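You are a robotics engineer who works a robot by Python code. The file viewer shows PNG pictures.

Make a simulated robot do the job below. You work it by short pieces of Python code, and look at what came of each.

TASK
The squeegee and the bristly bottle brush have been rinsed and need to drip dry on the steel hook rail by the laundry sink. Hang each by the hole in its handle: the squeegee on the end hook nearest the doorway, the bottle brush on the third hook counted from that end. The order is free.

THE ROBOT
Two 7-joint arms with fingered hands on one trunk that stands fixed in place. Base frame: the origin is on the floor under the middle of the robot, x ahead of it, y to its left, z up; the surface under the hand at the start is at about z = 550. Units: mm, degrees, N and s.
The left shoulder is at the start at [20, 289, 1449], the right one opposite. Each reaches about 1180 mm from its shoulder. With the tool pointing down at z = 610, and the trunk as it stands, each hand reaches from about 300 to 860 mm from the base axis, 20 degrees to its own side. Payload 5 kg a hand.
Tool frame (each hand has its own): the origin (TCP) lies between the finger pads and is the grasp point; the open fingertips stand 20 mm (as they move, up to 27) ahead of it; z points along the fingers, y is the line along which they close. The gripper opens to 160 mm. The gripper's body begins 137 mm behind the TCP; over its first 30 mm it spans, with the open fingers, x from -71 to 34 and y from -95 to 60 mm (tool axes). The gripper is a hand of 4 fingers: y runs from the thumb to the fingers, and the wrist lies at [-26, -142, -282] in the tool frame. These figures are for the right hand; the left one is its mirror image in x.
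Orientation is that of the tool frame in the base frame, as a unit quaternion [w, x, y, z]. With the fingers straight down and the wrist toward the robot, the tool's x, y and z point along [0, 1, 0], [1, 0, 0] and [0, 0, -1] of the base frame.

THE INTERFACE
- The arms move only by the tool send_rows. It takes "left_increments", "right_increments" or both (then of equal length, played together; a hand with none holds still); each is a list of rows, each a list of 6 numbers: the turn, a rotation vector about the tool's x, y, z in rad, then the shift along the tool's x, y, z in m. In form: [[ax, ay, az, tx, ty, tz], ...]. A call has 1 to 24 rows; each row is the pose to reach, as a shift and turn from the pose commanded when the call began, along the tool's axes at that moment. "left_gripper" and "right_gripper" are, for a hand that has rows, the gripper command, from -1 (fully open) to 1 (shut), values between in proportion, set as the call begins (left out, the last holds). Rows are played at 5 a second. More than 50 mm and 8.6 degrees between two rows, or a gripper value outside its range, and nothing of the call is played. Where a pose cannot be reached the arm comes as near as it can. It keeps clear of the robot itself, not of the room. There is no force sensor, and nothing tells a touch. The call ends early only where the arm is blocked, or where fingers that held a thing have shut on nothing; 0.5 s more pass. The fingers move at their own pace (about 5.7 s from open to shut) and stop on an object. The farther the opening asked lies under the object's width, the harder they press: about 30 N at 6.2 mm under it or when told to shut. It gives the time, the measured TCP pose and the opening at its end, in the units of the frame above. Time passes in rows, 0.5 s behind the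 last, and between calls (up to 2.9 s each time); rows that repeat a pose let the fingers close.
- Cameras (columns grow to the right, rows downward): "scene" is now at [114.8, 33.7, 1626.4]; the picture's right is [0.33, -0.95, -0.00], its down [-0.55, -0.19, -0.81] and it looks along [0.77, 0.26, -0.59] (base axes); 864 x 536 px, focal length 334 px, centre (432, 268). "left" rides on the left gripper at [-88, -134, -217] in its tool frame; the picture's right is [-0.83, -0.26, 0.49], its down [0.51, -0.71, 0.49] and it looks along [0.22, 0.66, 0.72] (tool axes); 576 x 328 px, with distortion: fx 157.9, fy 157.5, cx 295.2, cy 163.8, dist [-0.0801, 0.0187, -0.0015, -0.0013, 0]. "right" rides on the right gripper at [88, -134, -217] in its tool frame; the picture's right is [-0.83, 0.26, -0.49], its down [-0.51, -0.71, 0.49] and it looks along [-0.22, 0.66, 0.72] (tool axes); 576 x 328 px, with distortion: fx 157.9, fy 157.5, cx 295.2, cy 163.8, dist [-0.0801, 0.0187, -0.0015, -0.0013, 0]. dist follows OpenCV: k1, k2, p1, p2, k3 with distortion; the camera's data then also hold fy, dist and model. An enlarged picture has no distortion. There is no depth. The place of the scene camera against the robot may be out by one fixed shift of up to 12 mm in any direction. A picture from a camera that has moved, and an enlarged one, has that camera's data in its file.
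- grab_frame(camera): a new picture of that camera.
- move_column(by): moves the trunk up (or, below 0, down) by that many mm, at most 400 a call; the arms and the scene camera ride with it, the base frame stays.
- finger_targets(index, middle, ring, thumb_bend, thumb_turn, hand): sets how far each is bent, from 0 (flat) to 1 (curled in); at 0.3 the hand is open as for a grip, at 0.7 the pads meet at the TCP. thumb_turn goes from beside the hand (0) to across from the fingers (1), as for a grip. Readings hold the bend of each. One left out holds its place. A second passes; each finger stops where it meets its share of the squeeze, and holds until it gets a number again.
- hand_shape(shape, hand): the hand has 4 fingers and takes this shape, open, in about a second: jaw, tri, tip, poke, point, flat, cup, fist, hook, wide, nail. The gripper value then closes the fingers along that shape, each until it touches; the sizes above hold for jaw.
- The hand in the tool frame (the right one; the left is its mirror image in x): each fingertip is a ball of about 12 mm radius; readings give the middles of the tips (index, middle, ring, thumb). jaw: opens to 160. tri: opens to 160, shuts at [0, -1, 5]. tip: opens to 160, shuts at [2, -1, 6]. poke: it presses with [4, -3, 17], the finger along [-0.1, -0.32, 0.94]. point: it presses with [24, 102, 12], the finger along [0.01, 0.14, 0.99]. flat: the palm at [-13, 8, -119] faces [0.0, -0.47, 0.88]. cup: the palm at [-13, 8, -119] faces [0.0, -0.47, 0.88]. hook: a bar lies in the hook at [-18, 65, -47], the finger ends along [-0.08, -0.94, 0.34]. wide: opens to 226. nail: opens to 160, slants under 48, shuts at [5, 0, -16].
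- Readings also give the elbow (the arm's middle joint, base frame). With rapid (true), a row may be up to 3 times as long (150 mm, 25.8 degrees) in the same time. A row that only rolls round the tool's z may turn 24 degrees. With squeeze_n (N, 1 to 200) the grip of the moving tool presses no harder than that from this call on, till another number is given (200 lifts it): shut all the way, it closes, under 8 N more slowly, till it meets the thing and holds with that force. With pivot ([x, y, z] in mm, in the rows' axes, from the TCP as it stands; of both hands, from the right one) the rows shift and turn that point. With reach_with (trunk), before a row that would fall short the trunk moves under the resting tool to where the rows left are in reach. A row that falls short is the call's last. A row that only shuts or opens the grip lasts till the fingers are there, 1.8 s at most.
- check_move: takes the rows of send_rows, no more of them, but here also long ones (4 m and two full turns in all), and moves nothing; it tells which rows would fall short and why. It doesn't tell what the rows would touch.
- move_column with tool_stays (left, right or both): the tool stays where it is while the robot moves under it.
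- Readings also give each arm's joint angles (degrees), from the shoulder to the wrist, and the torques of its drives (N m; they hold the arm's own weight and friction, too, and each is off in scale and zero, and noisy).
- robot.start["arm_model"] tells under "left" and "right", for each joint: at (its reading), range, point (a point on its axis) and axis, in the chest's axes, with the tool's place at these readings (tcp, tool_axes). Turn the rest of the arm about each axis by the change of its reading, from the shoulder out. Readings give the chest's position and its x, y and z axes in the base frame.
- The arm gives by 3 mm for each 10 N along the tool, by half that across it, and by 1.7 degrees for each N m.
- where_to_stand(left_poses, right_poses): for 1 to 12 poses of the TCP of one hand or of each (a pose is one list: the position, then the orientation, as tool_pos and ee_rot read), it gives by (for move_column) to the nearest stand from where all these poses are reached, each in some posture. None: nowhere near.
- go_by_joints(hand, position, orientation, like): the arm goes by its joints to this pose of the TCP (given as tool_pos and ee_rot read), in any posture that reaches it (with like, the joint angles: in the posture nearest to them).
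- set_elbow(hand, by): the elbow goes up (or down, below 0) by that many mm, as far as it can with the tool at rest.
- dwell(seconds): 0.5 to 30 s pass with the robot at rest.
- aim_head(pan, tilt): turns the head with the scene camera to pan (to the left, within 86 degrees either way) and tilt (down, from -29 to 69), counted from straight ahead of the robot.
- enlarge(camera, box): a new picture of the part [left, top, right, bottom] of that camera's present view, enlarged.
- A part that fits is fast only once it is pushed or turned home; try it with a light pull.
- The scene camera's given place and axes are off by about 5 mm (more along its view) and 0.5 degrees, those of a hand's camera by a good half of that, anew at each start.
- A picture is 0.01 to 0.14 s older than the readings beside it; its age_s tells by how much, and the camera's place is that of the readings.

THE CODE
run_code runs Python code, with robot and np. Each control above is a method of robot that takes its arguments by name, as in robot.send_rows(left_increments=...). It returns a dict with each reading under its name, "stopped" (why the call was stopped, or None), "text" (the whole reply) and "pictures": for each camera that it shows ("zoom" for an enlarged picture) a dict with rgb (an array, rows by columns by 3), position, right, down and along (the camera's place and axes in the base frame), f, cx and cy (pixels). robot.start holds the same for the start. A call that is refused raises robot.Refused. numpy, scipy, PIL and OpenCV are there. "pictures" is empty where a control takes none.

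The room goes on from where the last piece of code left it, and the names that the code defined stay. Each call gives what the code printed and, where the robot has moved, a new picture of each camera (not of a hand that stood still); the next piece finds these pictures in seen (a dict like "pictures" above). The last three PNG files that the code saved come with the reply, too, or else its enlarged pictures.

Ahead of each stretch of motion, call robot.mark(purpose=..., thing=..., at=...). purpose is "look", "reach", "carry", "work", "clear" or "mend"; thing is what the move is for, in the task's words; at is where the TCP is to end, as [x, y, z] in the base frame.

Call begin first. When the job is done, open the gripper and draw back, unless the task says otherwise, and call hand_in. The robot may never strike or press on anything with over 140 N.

Request:
begin()

```text
The code runs in /workdir/runs/start0.
time_s: 0.0
left_tool_pos: [530.6, 280.5, 1512.8]
left_ee_rot: [0.0, 0.707, 0.707, -0.001]
left_gripper_width: 159.8
left_shape: jaw
left_bend: [0.3, 0.3, 0.3, 0.3, 0.97]
left_fingertips: [[-10.6, 91.1, 5.4], [19.9, 91.4, 6.0], [47.0, 92.8, 0.2], [0.4, -92.8, 2.7]]
left_joint angles: [167.0, 50.7, 49.3, 118.4, 108.0, 72.3, -123.8]
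left_joint torques: [26.42, -13.64, 16.8, -21.19, -2.66, -1.64, -0.19]
left_elbow: [113.3, 618.3, 1739.5]
right_tool_pos: [739.9, -374.4, 1547.1]
right_ee_rot: [-0.001, 0.707, 0.707, -0.001]
right_gripper_width: 159.5
right_shape: jaw
right_bend: [0.3, 0.3, 0.3, 0.3, 0.97]
right_fingertips: [[10.5, 90.5, 5.0], [-19.4, 91.4, 6.1], [-47.8, 92.5, 0.2], [0.4, -93.0, 3.7]]
right_joint angles: [163.9, 10.2, -2.4, 82.1, -6.0, -44.1, -5.4]
right_joint torques: [31.91, -12.15, 6.27, -22.38, 0.23, 3.43, 0.75]
right_elbow: [178.0, -368.7, 1863.9]
trunk travel left (down, up): [-451.0, 239.0]
chest position: [10.0, 0.9, 1448.8]
chest axes: [[1.0, 0.0002, -0.006], [-0.0002, 1.0, -0.0005], [0.006, 0.0005, 1.0]]
head pan, tilt: [19.0, 35.6]
at 0 s; pictures: scene, right, left
```

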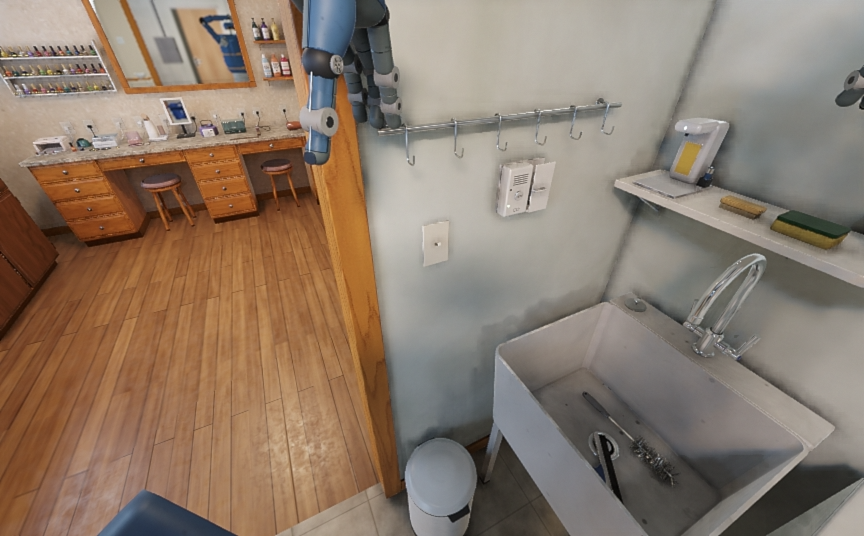

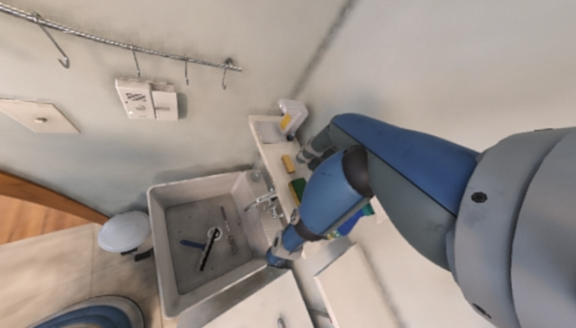

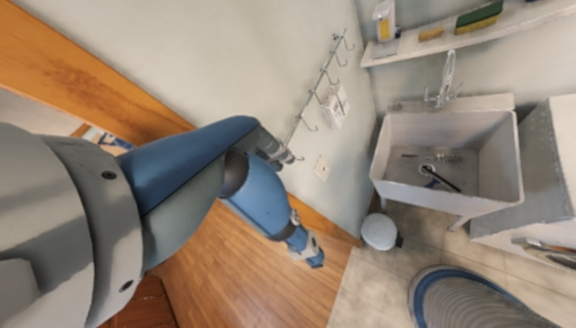

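```python
import pickle, PIL.Image as I
st=robot.start
print(st.keys())
for c,p in st['pictures'].items():
    print(c,{k:(v if k!='rgb' else v.shape) for k,v in p.items()})
print(st['arm_model'])
Z={}
def zoom(name,cam,box):
    r=robot.enlarge(camera=cam,box=box)
    p=r['pictures']['zoom']; Z[name]=p
    I.fromarray(p['rgb']).save(name+'.png')
    print(name,{k:(v if k!='rgb' else v.shape) for k,v in p.items()})
    return p
zoom('s0_sink','scene',[560,380,704,524]);
zoom('s0_railA','scene',[375,95,519,185]);
zoom('s0_railB','scene',[490,80,634,170]);
```

```text
dict_keys(['stopped', 'text', 'time_s', 'left_tool_pos', 'left_ee_rot', 'left_gripper_width', 'left_shape', 'left_bend', 'left_fingertips', 'left_joint angles', 'left_joint torques', 'left_elbow', 'right_tool_pos', 'right_ee_rot', 'right_gripper_width', 'right_shape', 'right_bend', 'right_fingertips', 'right_joint angles', 'right_joint torques', 'right_elbow', 'trunk travel left (down, up)', 'chest position', 'chest axes', 'head pan, tilt', 'pictures', 'arm_model'])
scene {'position': array([ 114.8,   33.7, 1626.4]), 'right': array([ 0.3254, -0.9456, -0.0015]), 'down': array([-0.5549, -0.1897, -0.81  ]), 'along': array([ 0.7657,  0.2644, -0.5864]), 'f': 333.5, 'cx': 432.0, 'cy': 268.0, 'age_s': 0.033, 'rgb': (536, 864, 3)}
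right {'position': array([ 608.6, -286.4, 1764. ]), 'right': array([ 0.259 , -0.834 ,  0.4873]), 'down': array([-0.7087, -0.5069, -0.4907]), 'along': array([ 0.6562, -0.2182, -0.7224]), 'f': 157.9, 'cx': 295.2, 'cy': 163.8, 'fy': 157.5, 'dist': array([-0.0801,  0.0187, -0.0015, -0.0013,  0.    ]), 'model': 'radial', 'age_s': 0.021, 'rgb': (328, 576, 3)}
left {'position': array([ 397.5,  193.8, 1730.6]), 'right': array([-0.2593, -0.8344, -0.4864]), 'down': array([-0.7095,  0.5063, -0.4902]), 'along': array([ 0.6553,  0.2179, -0.7233]), 'f': 157.9, 'cx': 295.2, 'cy': 163.8, 'fy': 157.5, 'dist': array([-0.0801,  0.0187, -0.0015, -0.0013,  0.    ]), 'model': 'radial', 'age_s': 0.035, 'rgb': (328, 576, 3)}
{'left': {'at': [166.96, 50.65, 49.34, 118.43, 108.05, 72.29, -123.83], 'range': [[-66.0, 170.0], [-23.0, 147.0], [-147.0, 147.0], [2.0, 144.0], [-164.0, 164.0], [-115.0, 115.0], [-172.0, 172.0]], 'point': [[11.3, 207.5, 1.1], [11.3, 288.3, 1.2], [30.0, 392.0, 84.2], [100.1, 617.3, 292.8], [197.0, 528.4, 329.6], [367.1, 306.3, 352.7], [400.7, 306.4, 309.1]], 'axis': [[0.0, -1.0, -0.0005], [-0.9755, -0.0001, 0.2198], [-0.1394, -0.773, -0.619], [0.6292, 0.4135, -0.6581], [-0.606, 0.7912, -0.0823], [0.6576, 0.5566, 0.5077], [-0.6107, -0.0009, 0.7919]], 'slides': [False, False, False, False, False, False, False], 'tcp': [512.7, 280.2, 72.3], 'tool_axes': [[-0.0004, 1.0, 0.0008], [0.9999, 0.0004, 0.0111], [0.0111, 0.0008, -0.9999]]}, 'right': {'at': [163.85, 10.23, -2.36, 82.1, -5.96, -44.07, -5.36], 'range': [[-66.0, 170.0], [-23.0, 147.0], [-147.0, 147.0], [2.0, 144.0], [-164.0, 164.0], [-115.0, 115.0], [-172.0, 172.0]], 'point': [[11.3, -209.0, 0.9], [11.3, -289.8, 0.8], [47.2, -313.7, 127.9], [164.4, -370.9, 414.6], [299.4, -385.3, 429.1], [576.5, -403.4, 388.0], [610.0, -403.4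, 344.4]], 'axis': [[0.0, -1.0, -0.0005], [0.9622, 0.0001, -0.2723], [0.268, -0.1781, 0.9468], [0.0879, 0.9832, 0.1601], [0.9871, -0.0645, -0.1464], [-0.0736, -0.9956, -0.0578], [0.6105, 0.0009, -0.792]], 'slides': [False, False, False, False, False, False, False], 'tcp': [722.0, -376.8, 107.6], 'tool_axes': [[-0.0004, 1.0, 0.0008], [0.9999, 0.0004, 0.0109], [0.0109, 0.0008, -0.9999]]}}
s0_sink {'position': array([ 114.8,   33.7, 1626.4]), 'right': array([ 0.3254, -0.9456, -0.0015]), 'down': array([-0.5549, -0.1897, -0.81  ]), 'along': array([ 0.7657,  0.2644, -0.5864]), 'f': 1241.5, 'cx': -312.4, 'cy': -416.9, 'age_s': 0.033, 'rgb': (536, 864, 3)}
s0_railA {'position': array([ 114.8,   33.7, 1626.4]), 'right': array([ 0.3254, -0.9456, -0.0015]), 'down': array([-0.5549, -0.1897, -0.81  ]), 'along': array([ 0.7657,  0.2644, -0.5864]), 'f': 1986.5, 'cx': 342.7, 'cy': 1030.3, 'age_s': 0.033, 'rgb': (536, 864, 3)}
s0_railB {'position': array([ 114.8,   33.7, 1626.4]), 'right': array([ 0.3254, -0.9456, -0.0015]), 'down': array([-0.5549, -0.1897, -0.81  ]), 'along': array([ 0.7657,  0.2644, -0.5864]), 'f': 1986.5, 'cx': -342.2, 'cy': 1119.6, 'age_s': 0.033, 'rgb': (536, 864, 3)}
at 0 s; pictures: s0_sink.png, s0_railA.png, s0_railB.png
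```

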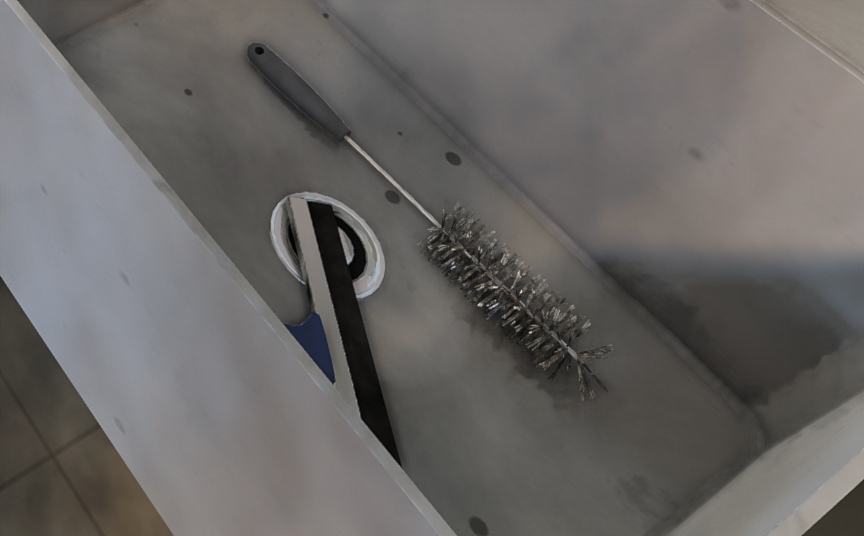

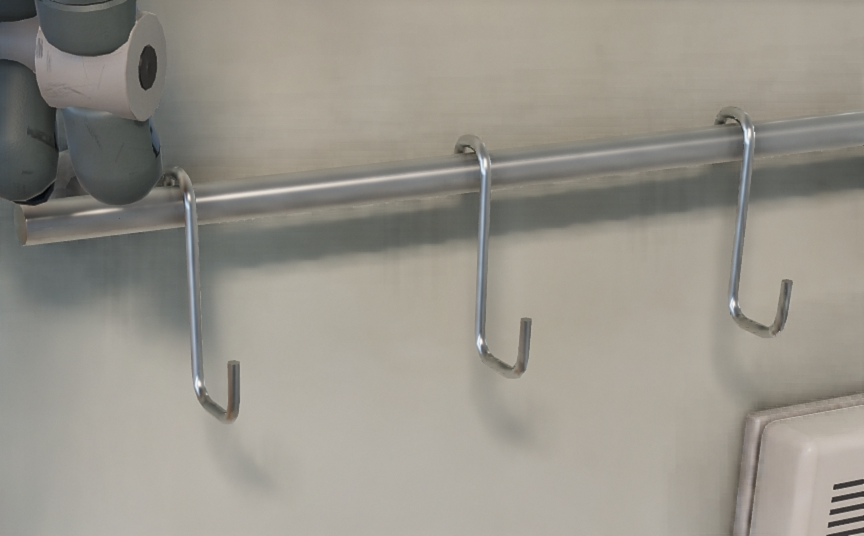

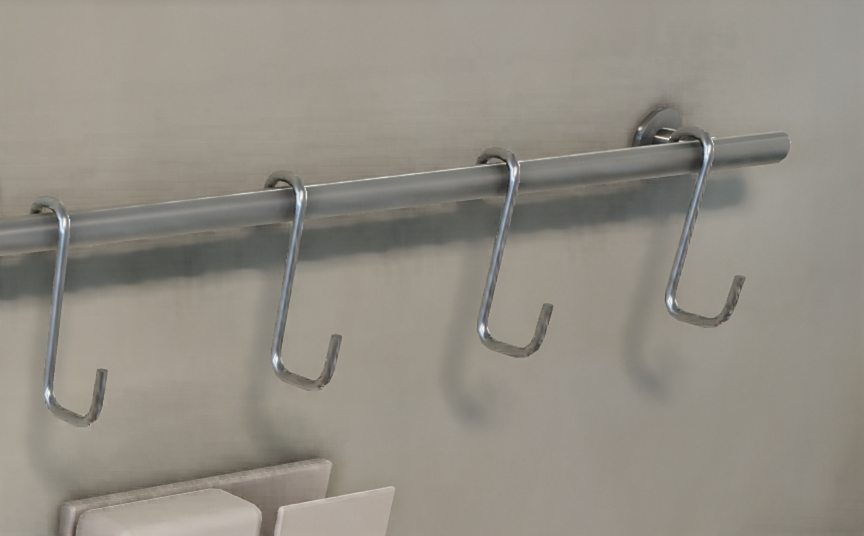

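```python
zoom('r0_sink','right',[160,195,256,280]);
zoom('l0_sink','left',[390,140,486,200]);
zoom('l0_rail','left',[270,70,366,175]);
```

```text
r0_sink {'position': array([ 608.6, -286.4, 1764. ]), 'right': array([ 0.259 , -0.834 ,  0.4873]), 'down': array([-0.7087, -0.5069, -0.4907]), 'along': array([ 0.6562, -0.2182, -0.7224]), 'f': 541.5, 'cx': 606.5, 'cy': -108.3, 'age_s': 0.021, 'rgb': (326, 576, 3)}
l0_sink {'position': array([ 397.5,  193.8, 1730.6]), 'right': array([-0.2593, -0.8344, -0.4864]), 'down': array([-0.7095,  0.5063, -0.4902]), 'along': array([ 0.6553,  0.2179, -0.7233]), 'f': 782.9, 'cx': -474.2, 'cy': 126.9, 'age_s': 0.035, 'rgb': (326, 576, 3)}
l0_rail {'position': array([ 397.5,  193.8, 1730.6]), 'right': array([-0.2593, -0.8344, -0.4864]), 'down': array([-0.7095,  0.5063, -0.4902]), 'along': array([ 0.6553,  0.2179, -0.7233]), 'f': 471.4, 'cx': 216.1, 'cy': 292.1, 'age_s': 0.035, 'rgb': (326, 576, 3)}
at 0 s; pictures: r0_sink.png, l0_sink.png, l0_rail.png
```

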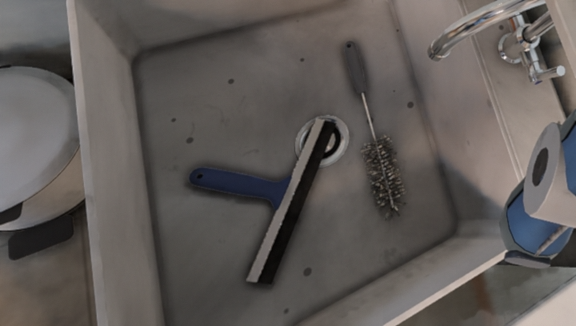

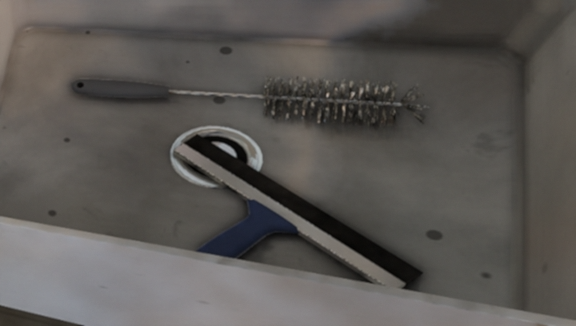

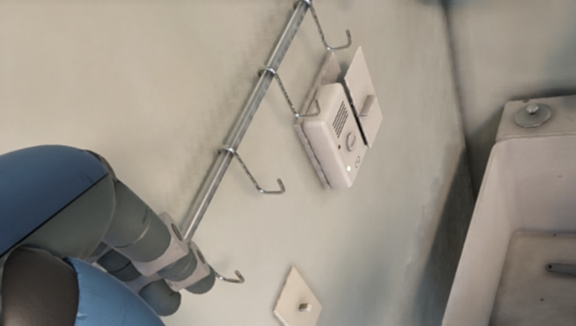

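```python
zoom('r0_rail','right',[0,0,144,90]);
zoom('r0_rail2','right',[110,30,254,120]);
zoom('l0_rail2','left',[300,15,380,100]);
```

```text
r0_rail {'position': array([ 608.6, -286.4, 1764. ]), 'right': array([ 0.259 , -0.834 ,  0.4873]), 'down': array([-0.7087, -0.5069, -0.4907]), 'along': array([ 0.6562, -0.2182, -0.7224]), 'f': 501.4, 'cx': 1023.7, 'cy': 564.0, 'age_s': 0.021, 'rgb': (326, 576, 3)}
r0_rail2 {'position': array([ 608.6, -286.4, 1764. ]), 'right': array([ 0.259 , -0.834 ,  0.4873]), 'down': array([-0.7087, -0.5069, -0.4907]), 'along': array([ 0.6562, -0.2182, -0.7224]), 'f': 513.1, 'cx': 681.9, 'cy': 470.3, 'age_s': 0.021, 'rgb': (326, 576, 3)}
l0_rail2 {'position': array([ 397.5,  193.8, 1730.6]), 'right': array([-0.2593, -0.8344, -0.4864]), 'down': array([-0.7095,  0.5063, -0.4902]), 'along': array([ 0.6553,  0.2179, -0.7233]), 'f': 537.5, 'cx': 123.3, 'cy': 546.5, 'age_s': 0.035, 'rgb': (326, 576, 3)}
at 0 s; pictures: r0_rail.png, r0_rail2.png, l0_rail2.png
```

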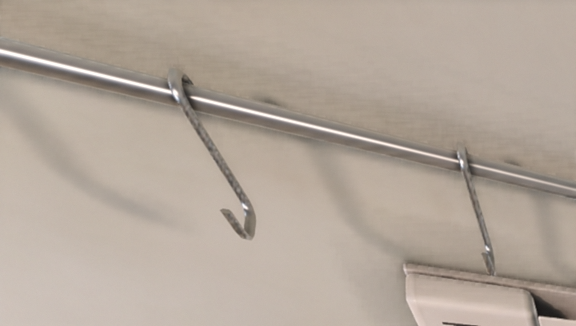

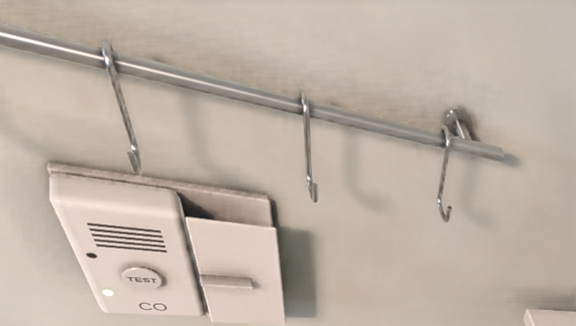

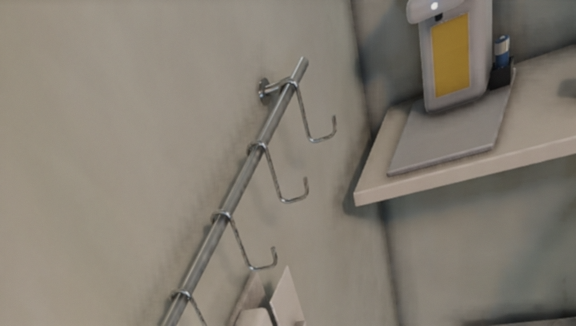

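```python
import cv2
from scipy.spatial.transform import Rotation as Ro
np.set_printoptions(precision=1,suppress=True,linewidth=160)
def ray(p,uv):
    if isinstance(p,str): p=Z[p]
    u,v=uv
    fy=p.get('fy',p['f'])
    if 'dist' in p:
        K=np.array([[p['f'],0,p['cx']],[0,fy,p['cy']],[0,0,1]])
        x,y=cv2.undistortPointsIter(np.array([[[u,v]]],float),K,np.array(p['dist']),None,None,(3,100,1e-9))[0,0]
    else:
        x=(u-p['cx'])/p['f']; y=(v-p['cy'])/fy
    d=p['along']+x*p['right']+y*p['down']
    return np.array(p['position'],float), d/np.linalg.norm(d)
def proj(p,X):
    if isinstance(p,str): p=Z[p]
    d=np.array(X,float)-p['position']
    x=d@p['right']/(d@p['along']); y=d@p['down']/(d@p['along'])
    if 'dist' in p:
        k1,k2,p1,p2,k3=p['dist']; r2=x*x+y*y; s=1+k1*r2+k2*r2*r2+k3*r2**3
        x,y=x*s+2*p1*x*y+p2*(r2+2*x*x), y*s+p1*(r2+2*y*y)+2*p2*x*y
    return np.array([p['cx']+p['f']*x,p['cy']+p.get('fy',p['f'])*y])
def tri(*obs):
    A=np.zeros((3,3));b=np.zeros(3);rs=[ray(*o) for o in obs]
    for o,d in rs:
        M=np.eye(3)-np.outer(d,d);A+=M;b+=M@o
    X=np.linalg.solve(A,b)
    return X,np.array([np.linalg.norm(np.cross(X-o,d)) for o,d in rs])
def onz(p,uv,z):
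    o,d=ray(p,uv); return o+d*(z-o[2])/d[2]
for c in ['scene','left','right']: Z[c+'0']=st['pictures'][c]
print('h1',tri(('s0_railA',(234,362)),('l0_rail',(237,271))))
print('h2',tri(('s0_railA',(527,319)),('l0_rail',(279,180))))
print('h3',tri(('s0_railA',(787,281)),('l0_rail',(317,100)),('r0_rail',(224,211))))
print('h4',tri(('s0_railB',(337,336)),('l0_rail',(348,30)),('r0_rail',(484,253))))
print('h5',tri(('s0_railB',(548,305)),('l0_rail2',(306,178)),('r0_rail2',(315,185))))
print('h6',tri(('s0_railB',(740,277)),('l0_rail2',(334,116)),('r0_rail2',(450,207))))
print('h3 top',tri(('s0_railA',(735,110)),('l0_rail',(267,69)),('r0_rail',(176,72))))
print('h2 top',tri(('s0_railA',(470,138)),('l0_rail',(228,149))))
print('h2 backbend',tri(('s0_railA',(482,350)),('l0_rail',(261,191))))
print('h2 frontbend',tri(('s0_railA',(520,372)),('l0_rail',(283,191))))
print('brush hole',tri(('s0_sink',(259,50)),('l0_sink',(80,86)),('r0_sink',(349,45))))
print('brush neck',tri(('s0_sink',(347,137)),('l0_sink',(169,92)),('r0_sink',(362,93))))
print('brush br start',tri(('s0_sink',(440,226)),('l0_sink',(264,97)),('r0_sink',(375,141))))
print('brush tip',tri(('s0_sink',(577,357)),('l0_sink',(402,105)),('r0_sink',(393,206))))
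print('sq corner',tri(('s0_sink',(290,198)),('l0_sink',(174,151)),('r0_sink',(316,118))))
print('sq corner blk',tri(('s0_sink',(332,205)),('l0_sink',(197,135)),('r0_sink',(336,123))))
print('sq corner2 blk',tri(('l0_sink',(423,273)),('r0_sink',(272,284))))
print('spot',tri(('s0_sink',(453,158)),('l0_sink',(226,50)),('r0_sink',(410,105))))
print('spot2',tri(('s0_sink',(478,526)),('l0_sink',(434,235)),('r0_sink',(308,271))))
print('spot3',tri(('s0_sink',(188,92)),('l0_sink',(67,140)),('r0_sink',(302,60))))
```

```text
h1 (array([ 667.7,  257.8, 1441. ]), array([0.7, 0.7]))
h2 (array([ 739.2,  187.5, 1440.1]), array([0.3, 0.3]))
h3 (array([ 811.6,  117.4, 1441.3]), array([2.1, 2.8, 4.8]))
h4 (array([ 883. ,   46.9, 1441.5]), array([3.2, 2.1, 5.1]))
h5 (array([ 954.1,  -24. , 1440.6]), array([3.1, 1.7, 4.3]))
h6 (array([1026.1,  -94.8, 1440.1]), array([3.8, 1.5, 4.5]))
h3 top (array([ 839.9,  144.3, 1486.3]), array([1. , 5.1, 6. ]))
h2 top (array([ 752.8,  211.6, 1489.3]), array([0.1, 0.1]))
h2 backbend (array([ 760.9,  207.5, 1422.2]), array([0.2, 0.2]))
h2 frontbend (array([ 743.5,  189.7, 1422. ]), array([0., 0.]))
brush hole (array([ 971.7, -254.3,  553.7]), array([6.6, 2.6, 8. ]))
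brush neck (array([ 900.1, -325.5,  558.1]), array([7.6, 2.9, 8. ]))
brush br start (array([ 832.1, -390.9,  567.9]), array([7.2, 3.8, 7. ]))
brush tip (array([ 747.4, -473.3,  578.8]), array([6.5, 4.4, 6. ]))
sq corner (array([ 829.3, -276.3,  549.6]), array([8.2, 3.2, 9.1]))
sq corner blk (array([ 836.1, -312.1,  546.2]), array([7.5, 3. , 8.4]))
sq corner2 blk (array([ 590.9, -348.3,  572.5]), array([3.1, 3.1]))
spot (array([ 922.1, -421.7,  541.4]), array([7.4, 4.3, 7.1]))
spot2 (array([ 619.6, -397.6,  542.4]), array([8. , 5. , 8.6]))
spot3 (array([ 913.5, -193.5,  539.7]), array([6.8, 3.5, 7.7]))
at 0 s; pictures: none, as the robot has not moved
```

```python
zoom('s0_big','scene',[470,170,864,536]);
zoom('l0_big','left',[350,10,576,230]);
zoom('r0_big','right',[120,95,340,328]);
```

```text
s0_big {'position': array([ 114.8,   33.7, 1626.4]), 'right': array([ 0.3, -0.9, -0. ]), 'down': array([-0.6, -0.2, -0.8]), 'along': array([ 0.8,  0.3, -0.6]), 'f': 488.5, 'cx': 231.3, 'cy': 143.5, 'age_s': 0.033, 'rgb': (536, 864, 3)}
l0_big {'position': array([ 397.5,  193.8, 1730.6]), 'right': array([-0.3, -0.8, -0.5]), 'down': array([-0.7,  0.5, -0.5]), 'along': array([ 0.7,  0.2, -0.7]), 'f': 214.4, 'cx': 49.0, 'cy': 227.4, 'age_s': 0.035, 'rgb': (326, 576, 3)}
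r0_big {'position': array([ 608.6, -286.4, 1764. ]), 'right': array([ 0.3, -0.8,  0.5]), 'down': array([-0.7, -0.5, -0.5]), 'along': array([ 0.7, -0.2, -0.7]), 'f': 203.1, 'cx': 378.4, 'cy': 95.4, 'age_s': 0.021, 'rgb': (326, 576, 3)}
at 0 s; pictures: s0_big.png, l0_big.png, r0_big.png
```

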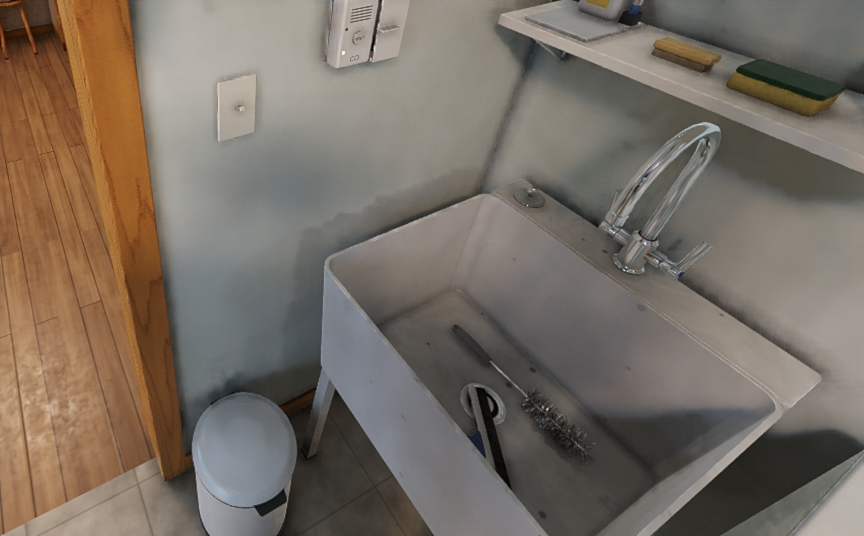

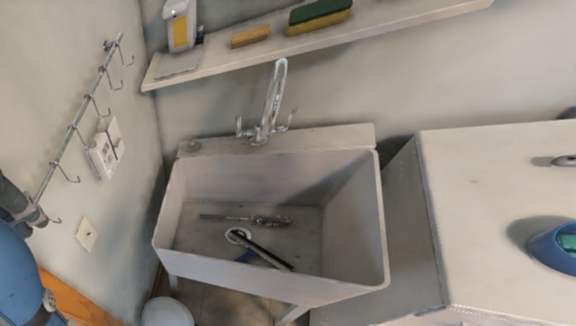

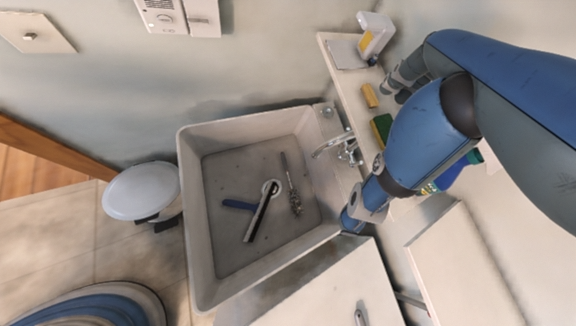

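```python
S=np.array([0.7128,-0.7014,0]); Wv=np.array([0.7014,0.7128,0]); UP=np.array([0,0,1.])
RW=np.array([S,Wv,UP])
def wf(X): return RW@np.array(X,float)
def bf(q): return RW.T@np.array(q,float)
def T(name,*obs):
    X,e=tri(*obs); print(name,'base',X,'swz',wf(X),'err',e); return X
T('h1',('s0_railA',(234,362)),('l0_rail',(237,271)))
T('h2',('s0_railA',(527,319)),('l0_rail',(279,180)))
T('h3',('s0_railA',(787,281)),('l0_rail',(317,100)),('r0_rail',(224,211)))
T('h2 backbend',('s0_railA',(482,350)),('l0_rail',(261,191)))
T('h2 frontbend',('s0_railA',(520,372)),('l0_rail',(283,191)))
T('rail end',('s0_railB',(788,146)),('l0_rail2',(305,58)),('r0_rail2',(503,154)))
T('rail mount',('s0_railB',(657,131)),('l0_rail2',(263,91)),('r0_rail2',(457,122)))
T('rim FL',('s0_big',(326,260)),('l0_big',(153,245)),('r0_big',(178,129)))
T('rim BL',('s0_big',(487,193)),('l0_big',(177,158)),('r0_big',(311,105)))
T('rim BR',('s0_big',(783,408)),('l0_big',(376,150)))
T('rim FR',('l0_big',(389,287)),('r0_big',(197,314)))
T('floor BL',('s0_big',(456,289)),('l0_big',(184,202)),('r0_big',(294,135)))
T('floor BR',('s0_big',(655,478)),('l0_big',(323,206)),('r0_big',(322,223)))
for uv in [(201,157),(217,279)]: print('floor F',wf(onz('r0_big',uv,545)))
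T('spout',('s0_big',(612,222)),('l0_big',(263,140)),('r0_big',(313,156)))
T('tap top',('s0_big',(708,125)),('l0_big',(282,60)))
T('tap base',('s0_big',(630,265)),('l0_big',(256,141)))
T('shelf corner',('s0_big',(500,15)),('l0_big',(141,87)),('r0_big',(317,32)))
T('switch',('s0_big',(240,108)),('l0_big',(89,233)),('r0_big',(29,37)))
T('CO led',('s0_big',(343,53)),('l0_rail',(349,168)),('r0_rail2',(108,293)))
T('CO TL',('s0_railA',(748,415)),('r0_rail2',(48,163)),('l0_rail',(295,124)))
T('CO door TR',('s0_railB',(394,487)),('r0_rail2',(275,227)),('l0_rail',(360,46)))
T('washer corner',('l0_big',(418,131)),('r0_big',(374,237)))
for n,uv in dict(hole=(199,177),end=(190,175),neck=(282,194),b1=(316,118),b2=(248,281),k1=(336,123),k2=(272,284)).items():
    X=onz('r0_sink',uv,555); print(n,X,wf(X))
for n,uv in dict(hole=(349,45),neck=(362,93),tip=(393,206)).items():
    X=onz('r0_sink',uv,555); print(n,X,wf(X))
```

```text
h1 base [ 667.7  257.8 1441. ] swz [ 295.2  652.1 1441. ] err [0.7 0.7]
h2 base [ 739.2  187.5 1440.1] swz [ 395.4  652.2 1440.1] err [0.3 0.3]
h3 base [ 811.6  117.4 1441.3] swz [ 496.2  652.9 1441.3] err [2.1 2.8 4.8]
h2 backbend base [ 760.9  207.5 1422.2] swz [ 396.8  681.6 1422.2] err [0.2 0.2]
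h2 frontbend base [ 743.5  189.7 1422. ] swz [ 396.9  656.8 1422. ] err [0. 0.]
rail end base [1087.2 -105.6 1478.7] swz [ 849.   687.3 1478.7] err [5.6 1.  4.7]
rail mount base [1089.8  -57.2 1478.6] swz [ 816.9  723.6 1478.6] err [3.7 2.  2.7]
rim FL base [803.5  71.4 864.7] swz [522.7 614.4 864.7] err [6.8 3.9 7.1]
rim BL base [1144.1 -256.7  851.8] swz [995.6 619.5 851.8] err [6.7 5.5 6.2]
rim BR base [ 754.9 -663.2  837.7] swz [1003.3   56.8  837.7] err [0.5 0.5]
rim FR base [ 427.6 -298.6  892.8] swz [514.2  87.1 892.8] err [6.7 6.7]
floor BL base [1097.  -255.9  546.5] swz [961.4 587.  546.5] err [7.6 3.1 4.8]
floor BR base [ 748.6 -608.5  559.7] swz [960.4  91.3 559.7] err [8.7 9.1 7.8]
floor F [543.7 603.4 545. ]
floor F [535.8 110.3 545. ]
spout base [ 856.9 -360.  1054.5] swz [ 863.3  344.4 1054.5] err [6.8 2.9 4.2]
tap top base [ 963.8 -467.6 1198.9] swz [1015.   342.7 1198.9] err [1.1 1.1]
tap base base [1034.8 -537.   813.1] swz [1114.3  343.1  813.1] err [0.8 0.8]
shelf corner base [1151.3 -158.6 1273.8] swz [ 931.9  694.4 1273.8] err [4.1 0.2 4.1]
switch base [ 769.7  244.1 1205.6] swz [ 377.4  713.8 1205.6] err [4.  2.7 4.1]
CO led base [ 875.3  102.  1277.7] swz [ 552.4  686.7 1277.7] err [3.4 2.  5. ]
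CO TL base [ 896.7  136.1 1368.1] swz [ 543.8  726.  1368.1] err [3.2 4.5 1.5]
CO door TR base [ 958.3   16.1 1368.1] swz [ 671.8  683.6 1368.1] err [3.8 5.6 2.1]
washer corner base [ 742.8 -755.8  851.1] swz [1059.6  -17.7  851.1] err [1.4 1.4]
hole [ 687.5 -158.7  555. ] [601.3 369.1 555. ]
end [ 685.6 -145.2  555. ] [590.6 377.3 555. ]
neck [ 707.5 -287.7  555. ] [706.1 291.1 555. ]
b1 [ 833.4 -268.7  555. ] [782.5 393.  555. ]
b2 [ 587.2 -312.8  555. ] [637.9 188.9 555. ]
k1 [ 839.1 -305.   555. ] [812.1 371.1 555. ]
k2 [ 593.5 -348.   555. ] [667.1 168.2 555. ]
hole [ 976.3 -247.8  555. ] [869.7 508.1 555. ]
neck [ 905.  -318.7  555. ] [868.7 407.6 555. ]
tip [ 752.5 -471.5  555. ] [867.1 191.7 555. ]
at 0 s; pictures: none, as the robot has not moved
```

```python
zoom('s0_bh','scene',[578,386,618,422]);
zoom('s0_h3','scene',[484,108,524,156]);
zoom('r0_sq','right',[176,228,216,258]);
```

```text
s0_bh {'position': array([ 114.8,   33.7, 1626.4]), 'right': array([ 0.3, -0.9, -0. ]), 'down': array([-0.6, -0.2, -0.8]), 'along': array([ 0.8,  0.3, -0.6]), 'f': 4966.1, 'cx': -2039.6, 'cy': -1756.9, 'age_s': 0.033, 'rgb': (536, 864, 3)}
s0_h3 {'position': array([ 114.8,   33.7, 1626.4]), 'right': array([ 0.3, -0.9, -0. ]), 'down': array([-0.6, -0.2, -0.8]), 'along': array([ 0.8,  0.3, -0.6]), 'f': 3724.6, 'cx': -372.0, 'cy': 1786.7, 'age_s': 0.033, 'rgb': (536, 864, 3)}
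r0_sq {'position': array([ 608.6, -286.4, 1764. ]), 'right': array([ 0.3, -0.8,  0.5]), 'down': array([-0.7, -0.5, -0.5]), 'along': array([ 0.7, -0.2, -0.7]), 'f': 1489.1, 'cx': 1272.1, 'cy': -627.5, 'age_s': 0.021, 'rgb': (326, 576, 3)}
at 0 s; pictures: s0_bh.png, s0_h3.png, r0_sq.png
```

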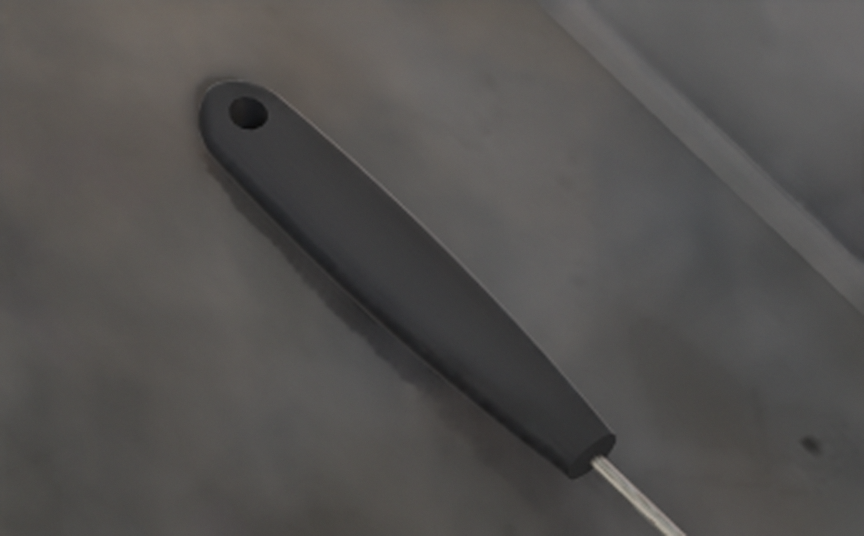

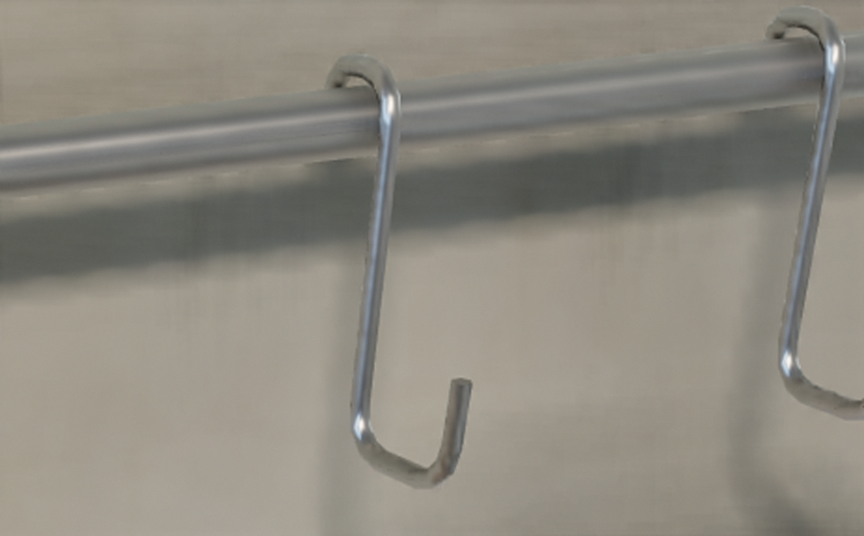

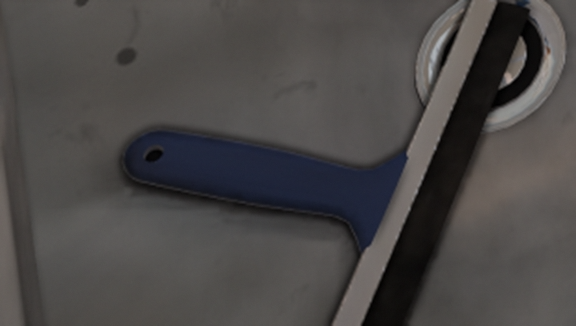

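```python
for uv in [(230,112),(267,113),(248,96),(250,129),(248,112),(207,90),(199,122),(250,83),(300,265),(383,188),(370,322),(450,252),(570,478),(615,437),(596,461)]:
    print(uv,wf(onz('s0_bh',uv,555)))
print()
for uv in [(154,154),(142,158),(165,150),(157,145),(151,162),(125,165),(160,130),(150,185),(250,141),(230,199),(350,170),(330,212),(407,152),(366,252)]:
    print(uv,onz('r0_sq',uv,555))
def ons(p,uv,s):
    o,d=ray(p,uv); return wf(o+d*(s-o@S)/(d@S))
print('hook3 profile')
for uv in [(461,382),(455,425),(449,460),(432,478),(415,477),(385,463),(368,448),(361,425),(375,260),(389,100),(380,72),(355,62),(335,80)]:
    print(uv,ons('s0_h3',uv,496))
print('hook6 profile')
for uv in [(740,277),(727,311),(714,322),(690,319),(674,311),(670,298),(709,150)]:
    print(uv,ons('s0_railB',uv,797.5))
```

```text
(230, 112) [863.8 494.3 555. ]
(267, 113) [871.6 490.1 555. ]
(248, 96) [871.1 495.5 555. ]
(250, 129) [864.6 488.8 555. ]
(248, 112) [867.7 492.3 555. ]
(207, 90) [863.5 501.1 555. ]
(199, 122) [855.  495.6 555. ]
(250, 83) [874.3 497.9 555. ]
(300, 265) [847.2 457.4 555. ]
(383, 188) [880.7 463.1 555. ]
(370, 322) [850.4 439.6 555. ]
(450, 252) [881.4 444.1 555. ]
(570, 478) [860.4 391.9 555. ]
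(615, 437) [877.8 394.3 555. ]
(596, 461) [869.1 392.1 555. ]

(154, 154) [ 689.3 -158.8  555. ]
(142, 158) [ 685.4 -154.5  555. ]
(165, 150) [ 693.  -162.7  555. ]
(157, 145) [ 693.8 -157.2  555. ]
(151, 162) [ 685.2 -160.1  555. ]
(125, 165) [ 679.3 -149.   555. ]
(160, 130) [ 701.1 -153.6  555. ]
(150, 185) [ 674.8 -167.3  555. ]
(250, 141) [ 712.6 -200.9  555. ]
(230, 199) [ 682.5 -210.3  555. ]
(350, 170) [ 717.8 -261.3  555. ]
(330, 212) [ 694.4 -264.5  555. ]
(407, 152) [ 737.7 -285.5  555. ]
(366, 252) [ 682.5 -295.7  555. ]
hook3 profile
(461, 382) [ 496.   651.3 1439.7]
(455, 425) [ 496.   651.4 1432.2]
(449, 460) [ 496.   651.9 1425.9]
(432, 478) [ 496.   656.1 1421.6]
(415, 477) [ 496.   661.  1420.5]
(385, 463) [ 496.   670.3 1420.5]
(368, 448) [ 496.   675.9 1421.8]
(361, 425) [ 496.   678.7 1425.3]
(375, 260) [ 496.   680.  1454.2]
(389, 100) [ 496.   681.1 1481. ]
(380, 72) [ 496.   684.6 1485. ]
(355, 62) [ 496.   692.2 1485.3]
(335, 80) [ 496.   697.6 1481.4]
hook6 profile
(740, 277) [ 797.5  647.9 1438.6]
(727, 311) [ 797.5  649.1 1425.8]
(714, 322) [ 797.5  653.4 1420.7]
(690, 319) [ 797.5  664.4 1419.4]
(674, 311) [ 797.5  672.7 1420.7]
(670, 298) [ 797.5  676.2 1424.9]
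(709, 150) [ 797.5  677.4 1479. ]
at 0 s; pictures: none, as the robot has not moved
```

```python
def q2R(q): return Ro.from_quat([q[1],q[2],q[3],q[0]]).as_matrix()
def R2q(R):
    q=Ro.from_matrix(R).as_quat(); return [q[3],q[0],q[1],q[2]]
def rot(ax,deg): return Ro.from_rotvec(np.array(ax,float)/np.linalg.norm(ax)*np.radians(deg)).as_matrix()
S=S/np.linalg.norm(S);Wv=Wv/np.linalg.norm(Wv);RW=np.array([S,Wv,UP])
R0=np.array([Wv,S,-UP]).T   # tool down, x toward the wall
def Rh(t): return rot(S,t)@R0
print(Rh(90).round(2).tolist())
def P(p,R): return [float(x) for x in list(p)+R2q(R)]
pick=P(bf([869,445,568]),R0)
print(robot.where_to_stand(right_poses=[pick])['text'])
for s in (496,295):
    poses=[P(bf([s,652,1440])-Rh(t)@np.array([58,0,12]),Rh(t)) for t in (10,30,60,85)]
    print(s,robot.where_to_stand(right_poses=poses)['text'])
    print(s,robot.where_to_stand(right_poses=poses+[pick])['text'])
AM=st['arm_model']
def fk(hand,q,chest=None,ax=None):
    m=AM[hand]; R=np.eye(3); t=np.zeros(3); pts=[]
    for i in range(7):
        p=np.array(m['point'][i]); pts.append(R@p+t)
        Ri=rot(m['axis'][i],q[i]-m['at'][i]); t=R@(p-Ri@p)+t; R=R@Ri
    tcp=R@np.array(m['tcp'])+t; Rt=R@np.array(m['tool_axes']).T
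    C=np.array(st['chest axes'] if ax is None else ax).T; c=np.array(st['chest position'] if chest is None else chest)
    return C@tcp+c, C@Rt, np.array([C@p+c for p in pts])
print(fk('right',st['right_joint angles']))
from scipy.optimize import least_squares
def ik(hand,p,R,q0,dz=0,wq=0.02):
    c=np.array(st['chest position'])+[0,0,dz]; rg=np.array(AM[hand]['range'])
    def f(q):
        a,b,_=fk(hand,q,c); return np.r_[a-p,Ro.from_matrix(b@R.T).as_rotvec()*300,wq*(q-q0)]
    r=least_squares(f,np.clip(q0,rg[:,0]+1,rg[:,1]-1),bounds=(rg[:,0],rg[:,1]))
    return r.x,np.linalg.norm(r.fun[:6]),fk(hand,r.x,c)[2]
q0=np.array(st['right_joint angles'])
for dz in (-250,-300,-350,-400):
    q,e,pts=ik('right',bf([869,445,568]),R0,q0,dz); print(dz,q,round(e,1),'elbow',wf(pts[3]),'wrist',wf(pts[5]))
for dz in (0,-100,-200):
  for s in (496,295):
    q=q0
    for t in (10,45,85):
        q,e,pts=ik('right',bf([s,652,1440])-Rh(t)@np.array([58,0,12]),Rh(t),q,dz); print(dz,s,t,q,round(e,1),'elbow',wf(pts[3]),'wrist',wf(pts[5]))
```

```text
[[-0.0, 0.71, 0.7], [0.0, -0.7, 0.71], [1.0, 0.0, 0.0]]
by: None
496 by: 200.0
496 by: None
295 by: None
295 by: None
(array([ 732.4, -376.2, 1552.7]), array([[-0.,  1.,  0.],
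       [ 1.,  0., -0.],
       [-0.,  0., -1.]]), array([[  21.3, -208.1, 1449.7],
       [  21.4, -288.9, 1449.7],
       [  57.9, -312.7, 1576.6],
       [ 176.6, -369.6, 1862.8],
       [ 311.7, -384. , 1876.6],
       [ 588.6, -402.2, 1834. ],
       [ 621.8, -402.3, 1790.3]]))
-250 [ 70.2  -6.8 -22.5   9.4 -19.9 -42.4  74.7] 3.8 elbow [ 480.9  124.1 1018.8] wrist [723.8 414.4 850.5]
-300 [ 81.8 -12.6 -29.5  30.  -10.4 -34.6  73.3] 0.0 elbow [ 468.6  169.2 1057. ] wrist [726.5 418.7 849.9]
-350 [ 88.9 -15.6 -30.7  39.8  -5.3 -31.9  69.6] 0.0 elbow [ 455.3  187.7 1061.3] wrist [726.5 418.7 849.9]
-400 [ 94.9 -17.3 -30.2  46.1  -2.5 -31.4  66.1] 0.0 elbow [ 445.1  195.8 1056.6] wrist [726.5 418.7 849.9]
0 496 10 [146.8 -23.   25.   63.2 -34.3 -64.1  93.4] 0.0 elbow [ 263.1  117.7 1772. ] wrist [ 353.5  517.9 1714.8]
0 496 45 [158.5 -23.   22.   99.9 -80.5 -17.8 167.1] 0.1 elbow [ 214.5   67.8 1816.2] wrist [ 353.4  384.6 1588.2]
0 496 85 [153.5 -23.   16.1  92.2 -70.1  -5.9 172. ] 172.4 elbow [ 240.1   88.6 1799.9] wrist [ 405.9  410.  1597.9]
0 295 10 [146.6 -23.   54.6  65.9 -54.1 -80.9 115.4] 0.0 elbow [ 246.1  118.6 1773.1] wrist [ 152.5  517.9 1714.8]
0 295 45 [163.3 -23.   47.3 101.9 -78.  -40.2 172. ] 1.0 elbow [ 177.3   47.3 1827.6] wrist [ 152.6  385.1 1589.2]
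0 295 85 [163.  -23.   40.3  96.4 -71.  -26.6 172. ] 190.7 elbow [ 182.9   48.9 1827.2] wrist [ 204.3  409.5 1624.5]
-100 496 10 [147.2 -23.   23.6  50.  -30.2 -74.9  84.7] 0.0 elbow [ 262.3  115.9 1673.9] wrist [ 353.5  517.9 1714.8]
-100 496 45 [165.2 -23.   19.5  94.  -39.7 -19.  125.9] 0.0 elbow [ 184.3   36.1 1735.1] wrist [ 353.4  384.6 1588.2]
-100 496 85 [151.4 -23.   22.6 108.3  29.   50.1  77.3] 0.0 elbow [ 245.4   98.6 1691.2] wrist [ 353.5  351.8 1381.7]
-100 295 10 [147.4 -23.   57.9  53.3 -54.5 -91.  106.5] 0.1 elbow [ 240.9  114.9 1677. ] wrist [ 152.5  517.9 1714.8]
-100 295 45 [157.  -10.6  58.4  96.2 -80.5 -56.9 160.4] 0.0 elbow [ 272.7   19.3 1742.2] wrist [ 152.4  384.5 1588.2]
-100 295 85 [170.  -23.   40.   95.7 -67.6 -26.1 172. ] 153.2 elbow [ 149.4   15.6 1742. ] wrist [ 188.4  394.2 1578.4]
-200 496 10 [137.4 -23.   35.4  20.9 -45.  -94.9  76.1] 0.2 elbow [ 292.1  153.3 1527.6] wrist [ 353.4  517.7 1714.7]
-200 496 45 [164.8 -13.3  27.   85.  -43.5 -33.4 119.9] 0.0 elbow [ 236.5   -6.6 1658.2] wrist [ 353.4  384.6 1588.2]
-200 496 85 [161.5 -23.   21.3 105.8  31.2  37.4  76.7] 0.0 elbow [ 200.7   53.7 1625.3] wrist [ 353.5  351.8 1381.7]
-200 295 10 [ 136.3  -23.    89.3   35.8  -88.9 -111.    99.1] 7.7 elbow [ 269.   149.5 1537.4] wrist [ 154.9  507.6 1711.4]
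-200 295 45 [ 129.    -1.4   94.9   87.2 -106.9  -95.4  147. ] 0.0 elbow [ 431.5   83.5 1533. ] wrist [ 152.4  384.5 1588.2]
-200 295 85 [ 100.4   -0.    99.4  107.9 -164.  -101.4  172. ] 1.6 elbow [ 506.4  141.5 1335.8] wrist [ 152.7  351.7 1383.5]
at 0 s; pictures: scene
```

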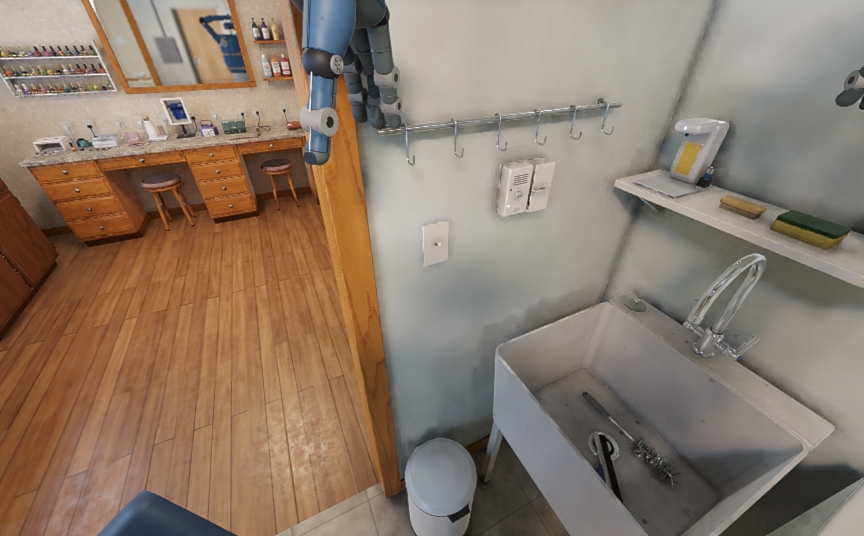

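```python
def wts(**k):
    r=robot.where_to_stand(**k); return r['text']
for s in (869,820,770,700):
    print('pick s',s,wts(right_poses=[P(bf([s,445,568]),R0)]))
for z in (600,650,700): print('pick z',z,wts(right_poses=[P(bf([869,445,z]),R0)]))
for s in (496,295):
    for t in (10,30,60,85):
        pp=[P(bf([s,652,1440])-Rh(t)@np.array([58,0,12]),Rh(t))]
        print(s,t,'R',wts(right_poses=pp),'L',wts(left_poses=pp))
def row(p0,R0_,p,R):
    return [float(x) for x in np.r_[Ro.from_matrix(R0_.T@R).as_rotvec(),R0_.T@(np.array(p)-p0)/1000]]
p0=np.array(st['right_tool_pos']);Rr=q2R(st['right_ee_rot'])
r=robot.check_move(right_increments=[row(p0,Rr,bf([720,400,1100]),R0),row(p0,Rr,bf([869,445,568]),R0)])
print(r['text'])
```

```text
pick s 869 by: None
pick s 820 by: -400.0
pick s 770 by: -400.0
pick s 700 by: -400.0
pick z 600 by: -400.0
pick z 650 by: -400.0
pick z 700 by: -400.0
496 10 R by: 200.0 L by: 100.0
496 30 R by: 0.0 L by: 0.0
496 60 R by: 0.0 L by: 0.0
496 85 R by: 0.0 L by: 0.0
295 10 R by: -100.0 L by: 0.0
295 30 R by: 0.0 L by: 0.0
295 60 R by: 0.0 L by: 0.0
295 85 R by: 0.0 L by: 0.0
right hand would fall short: row 2 (row 2: the arm is stretched; short by 183.0 mm and 0.0 degrees; the last pose is in reach with the trunk moved by -300.0 mm; with reach_with the robot looks for a place from which the rows are in reach)
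right fingertips at the last pose, as now bent (base frame): [[1006.0, -349.0, 564.0], [985.0, -371.0, 563.0], [966.0, -393.0, 569.0], [867.0, -228.0, 566.0]]
at 0 s; pictures: scene
```

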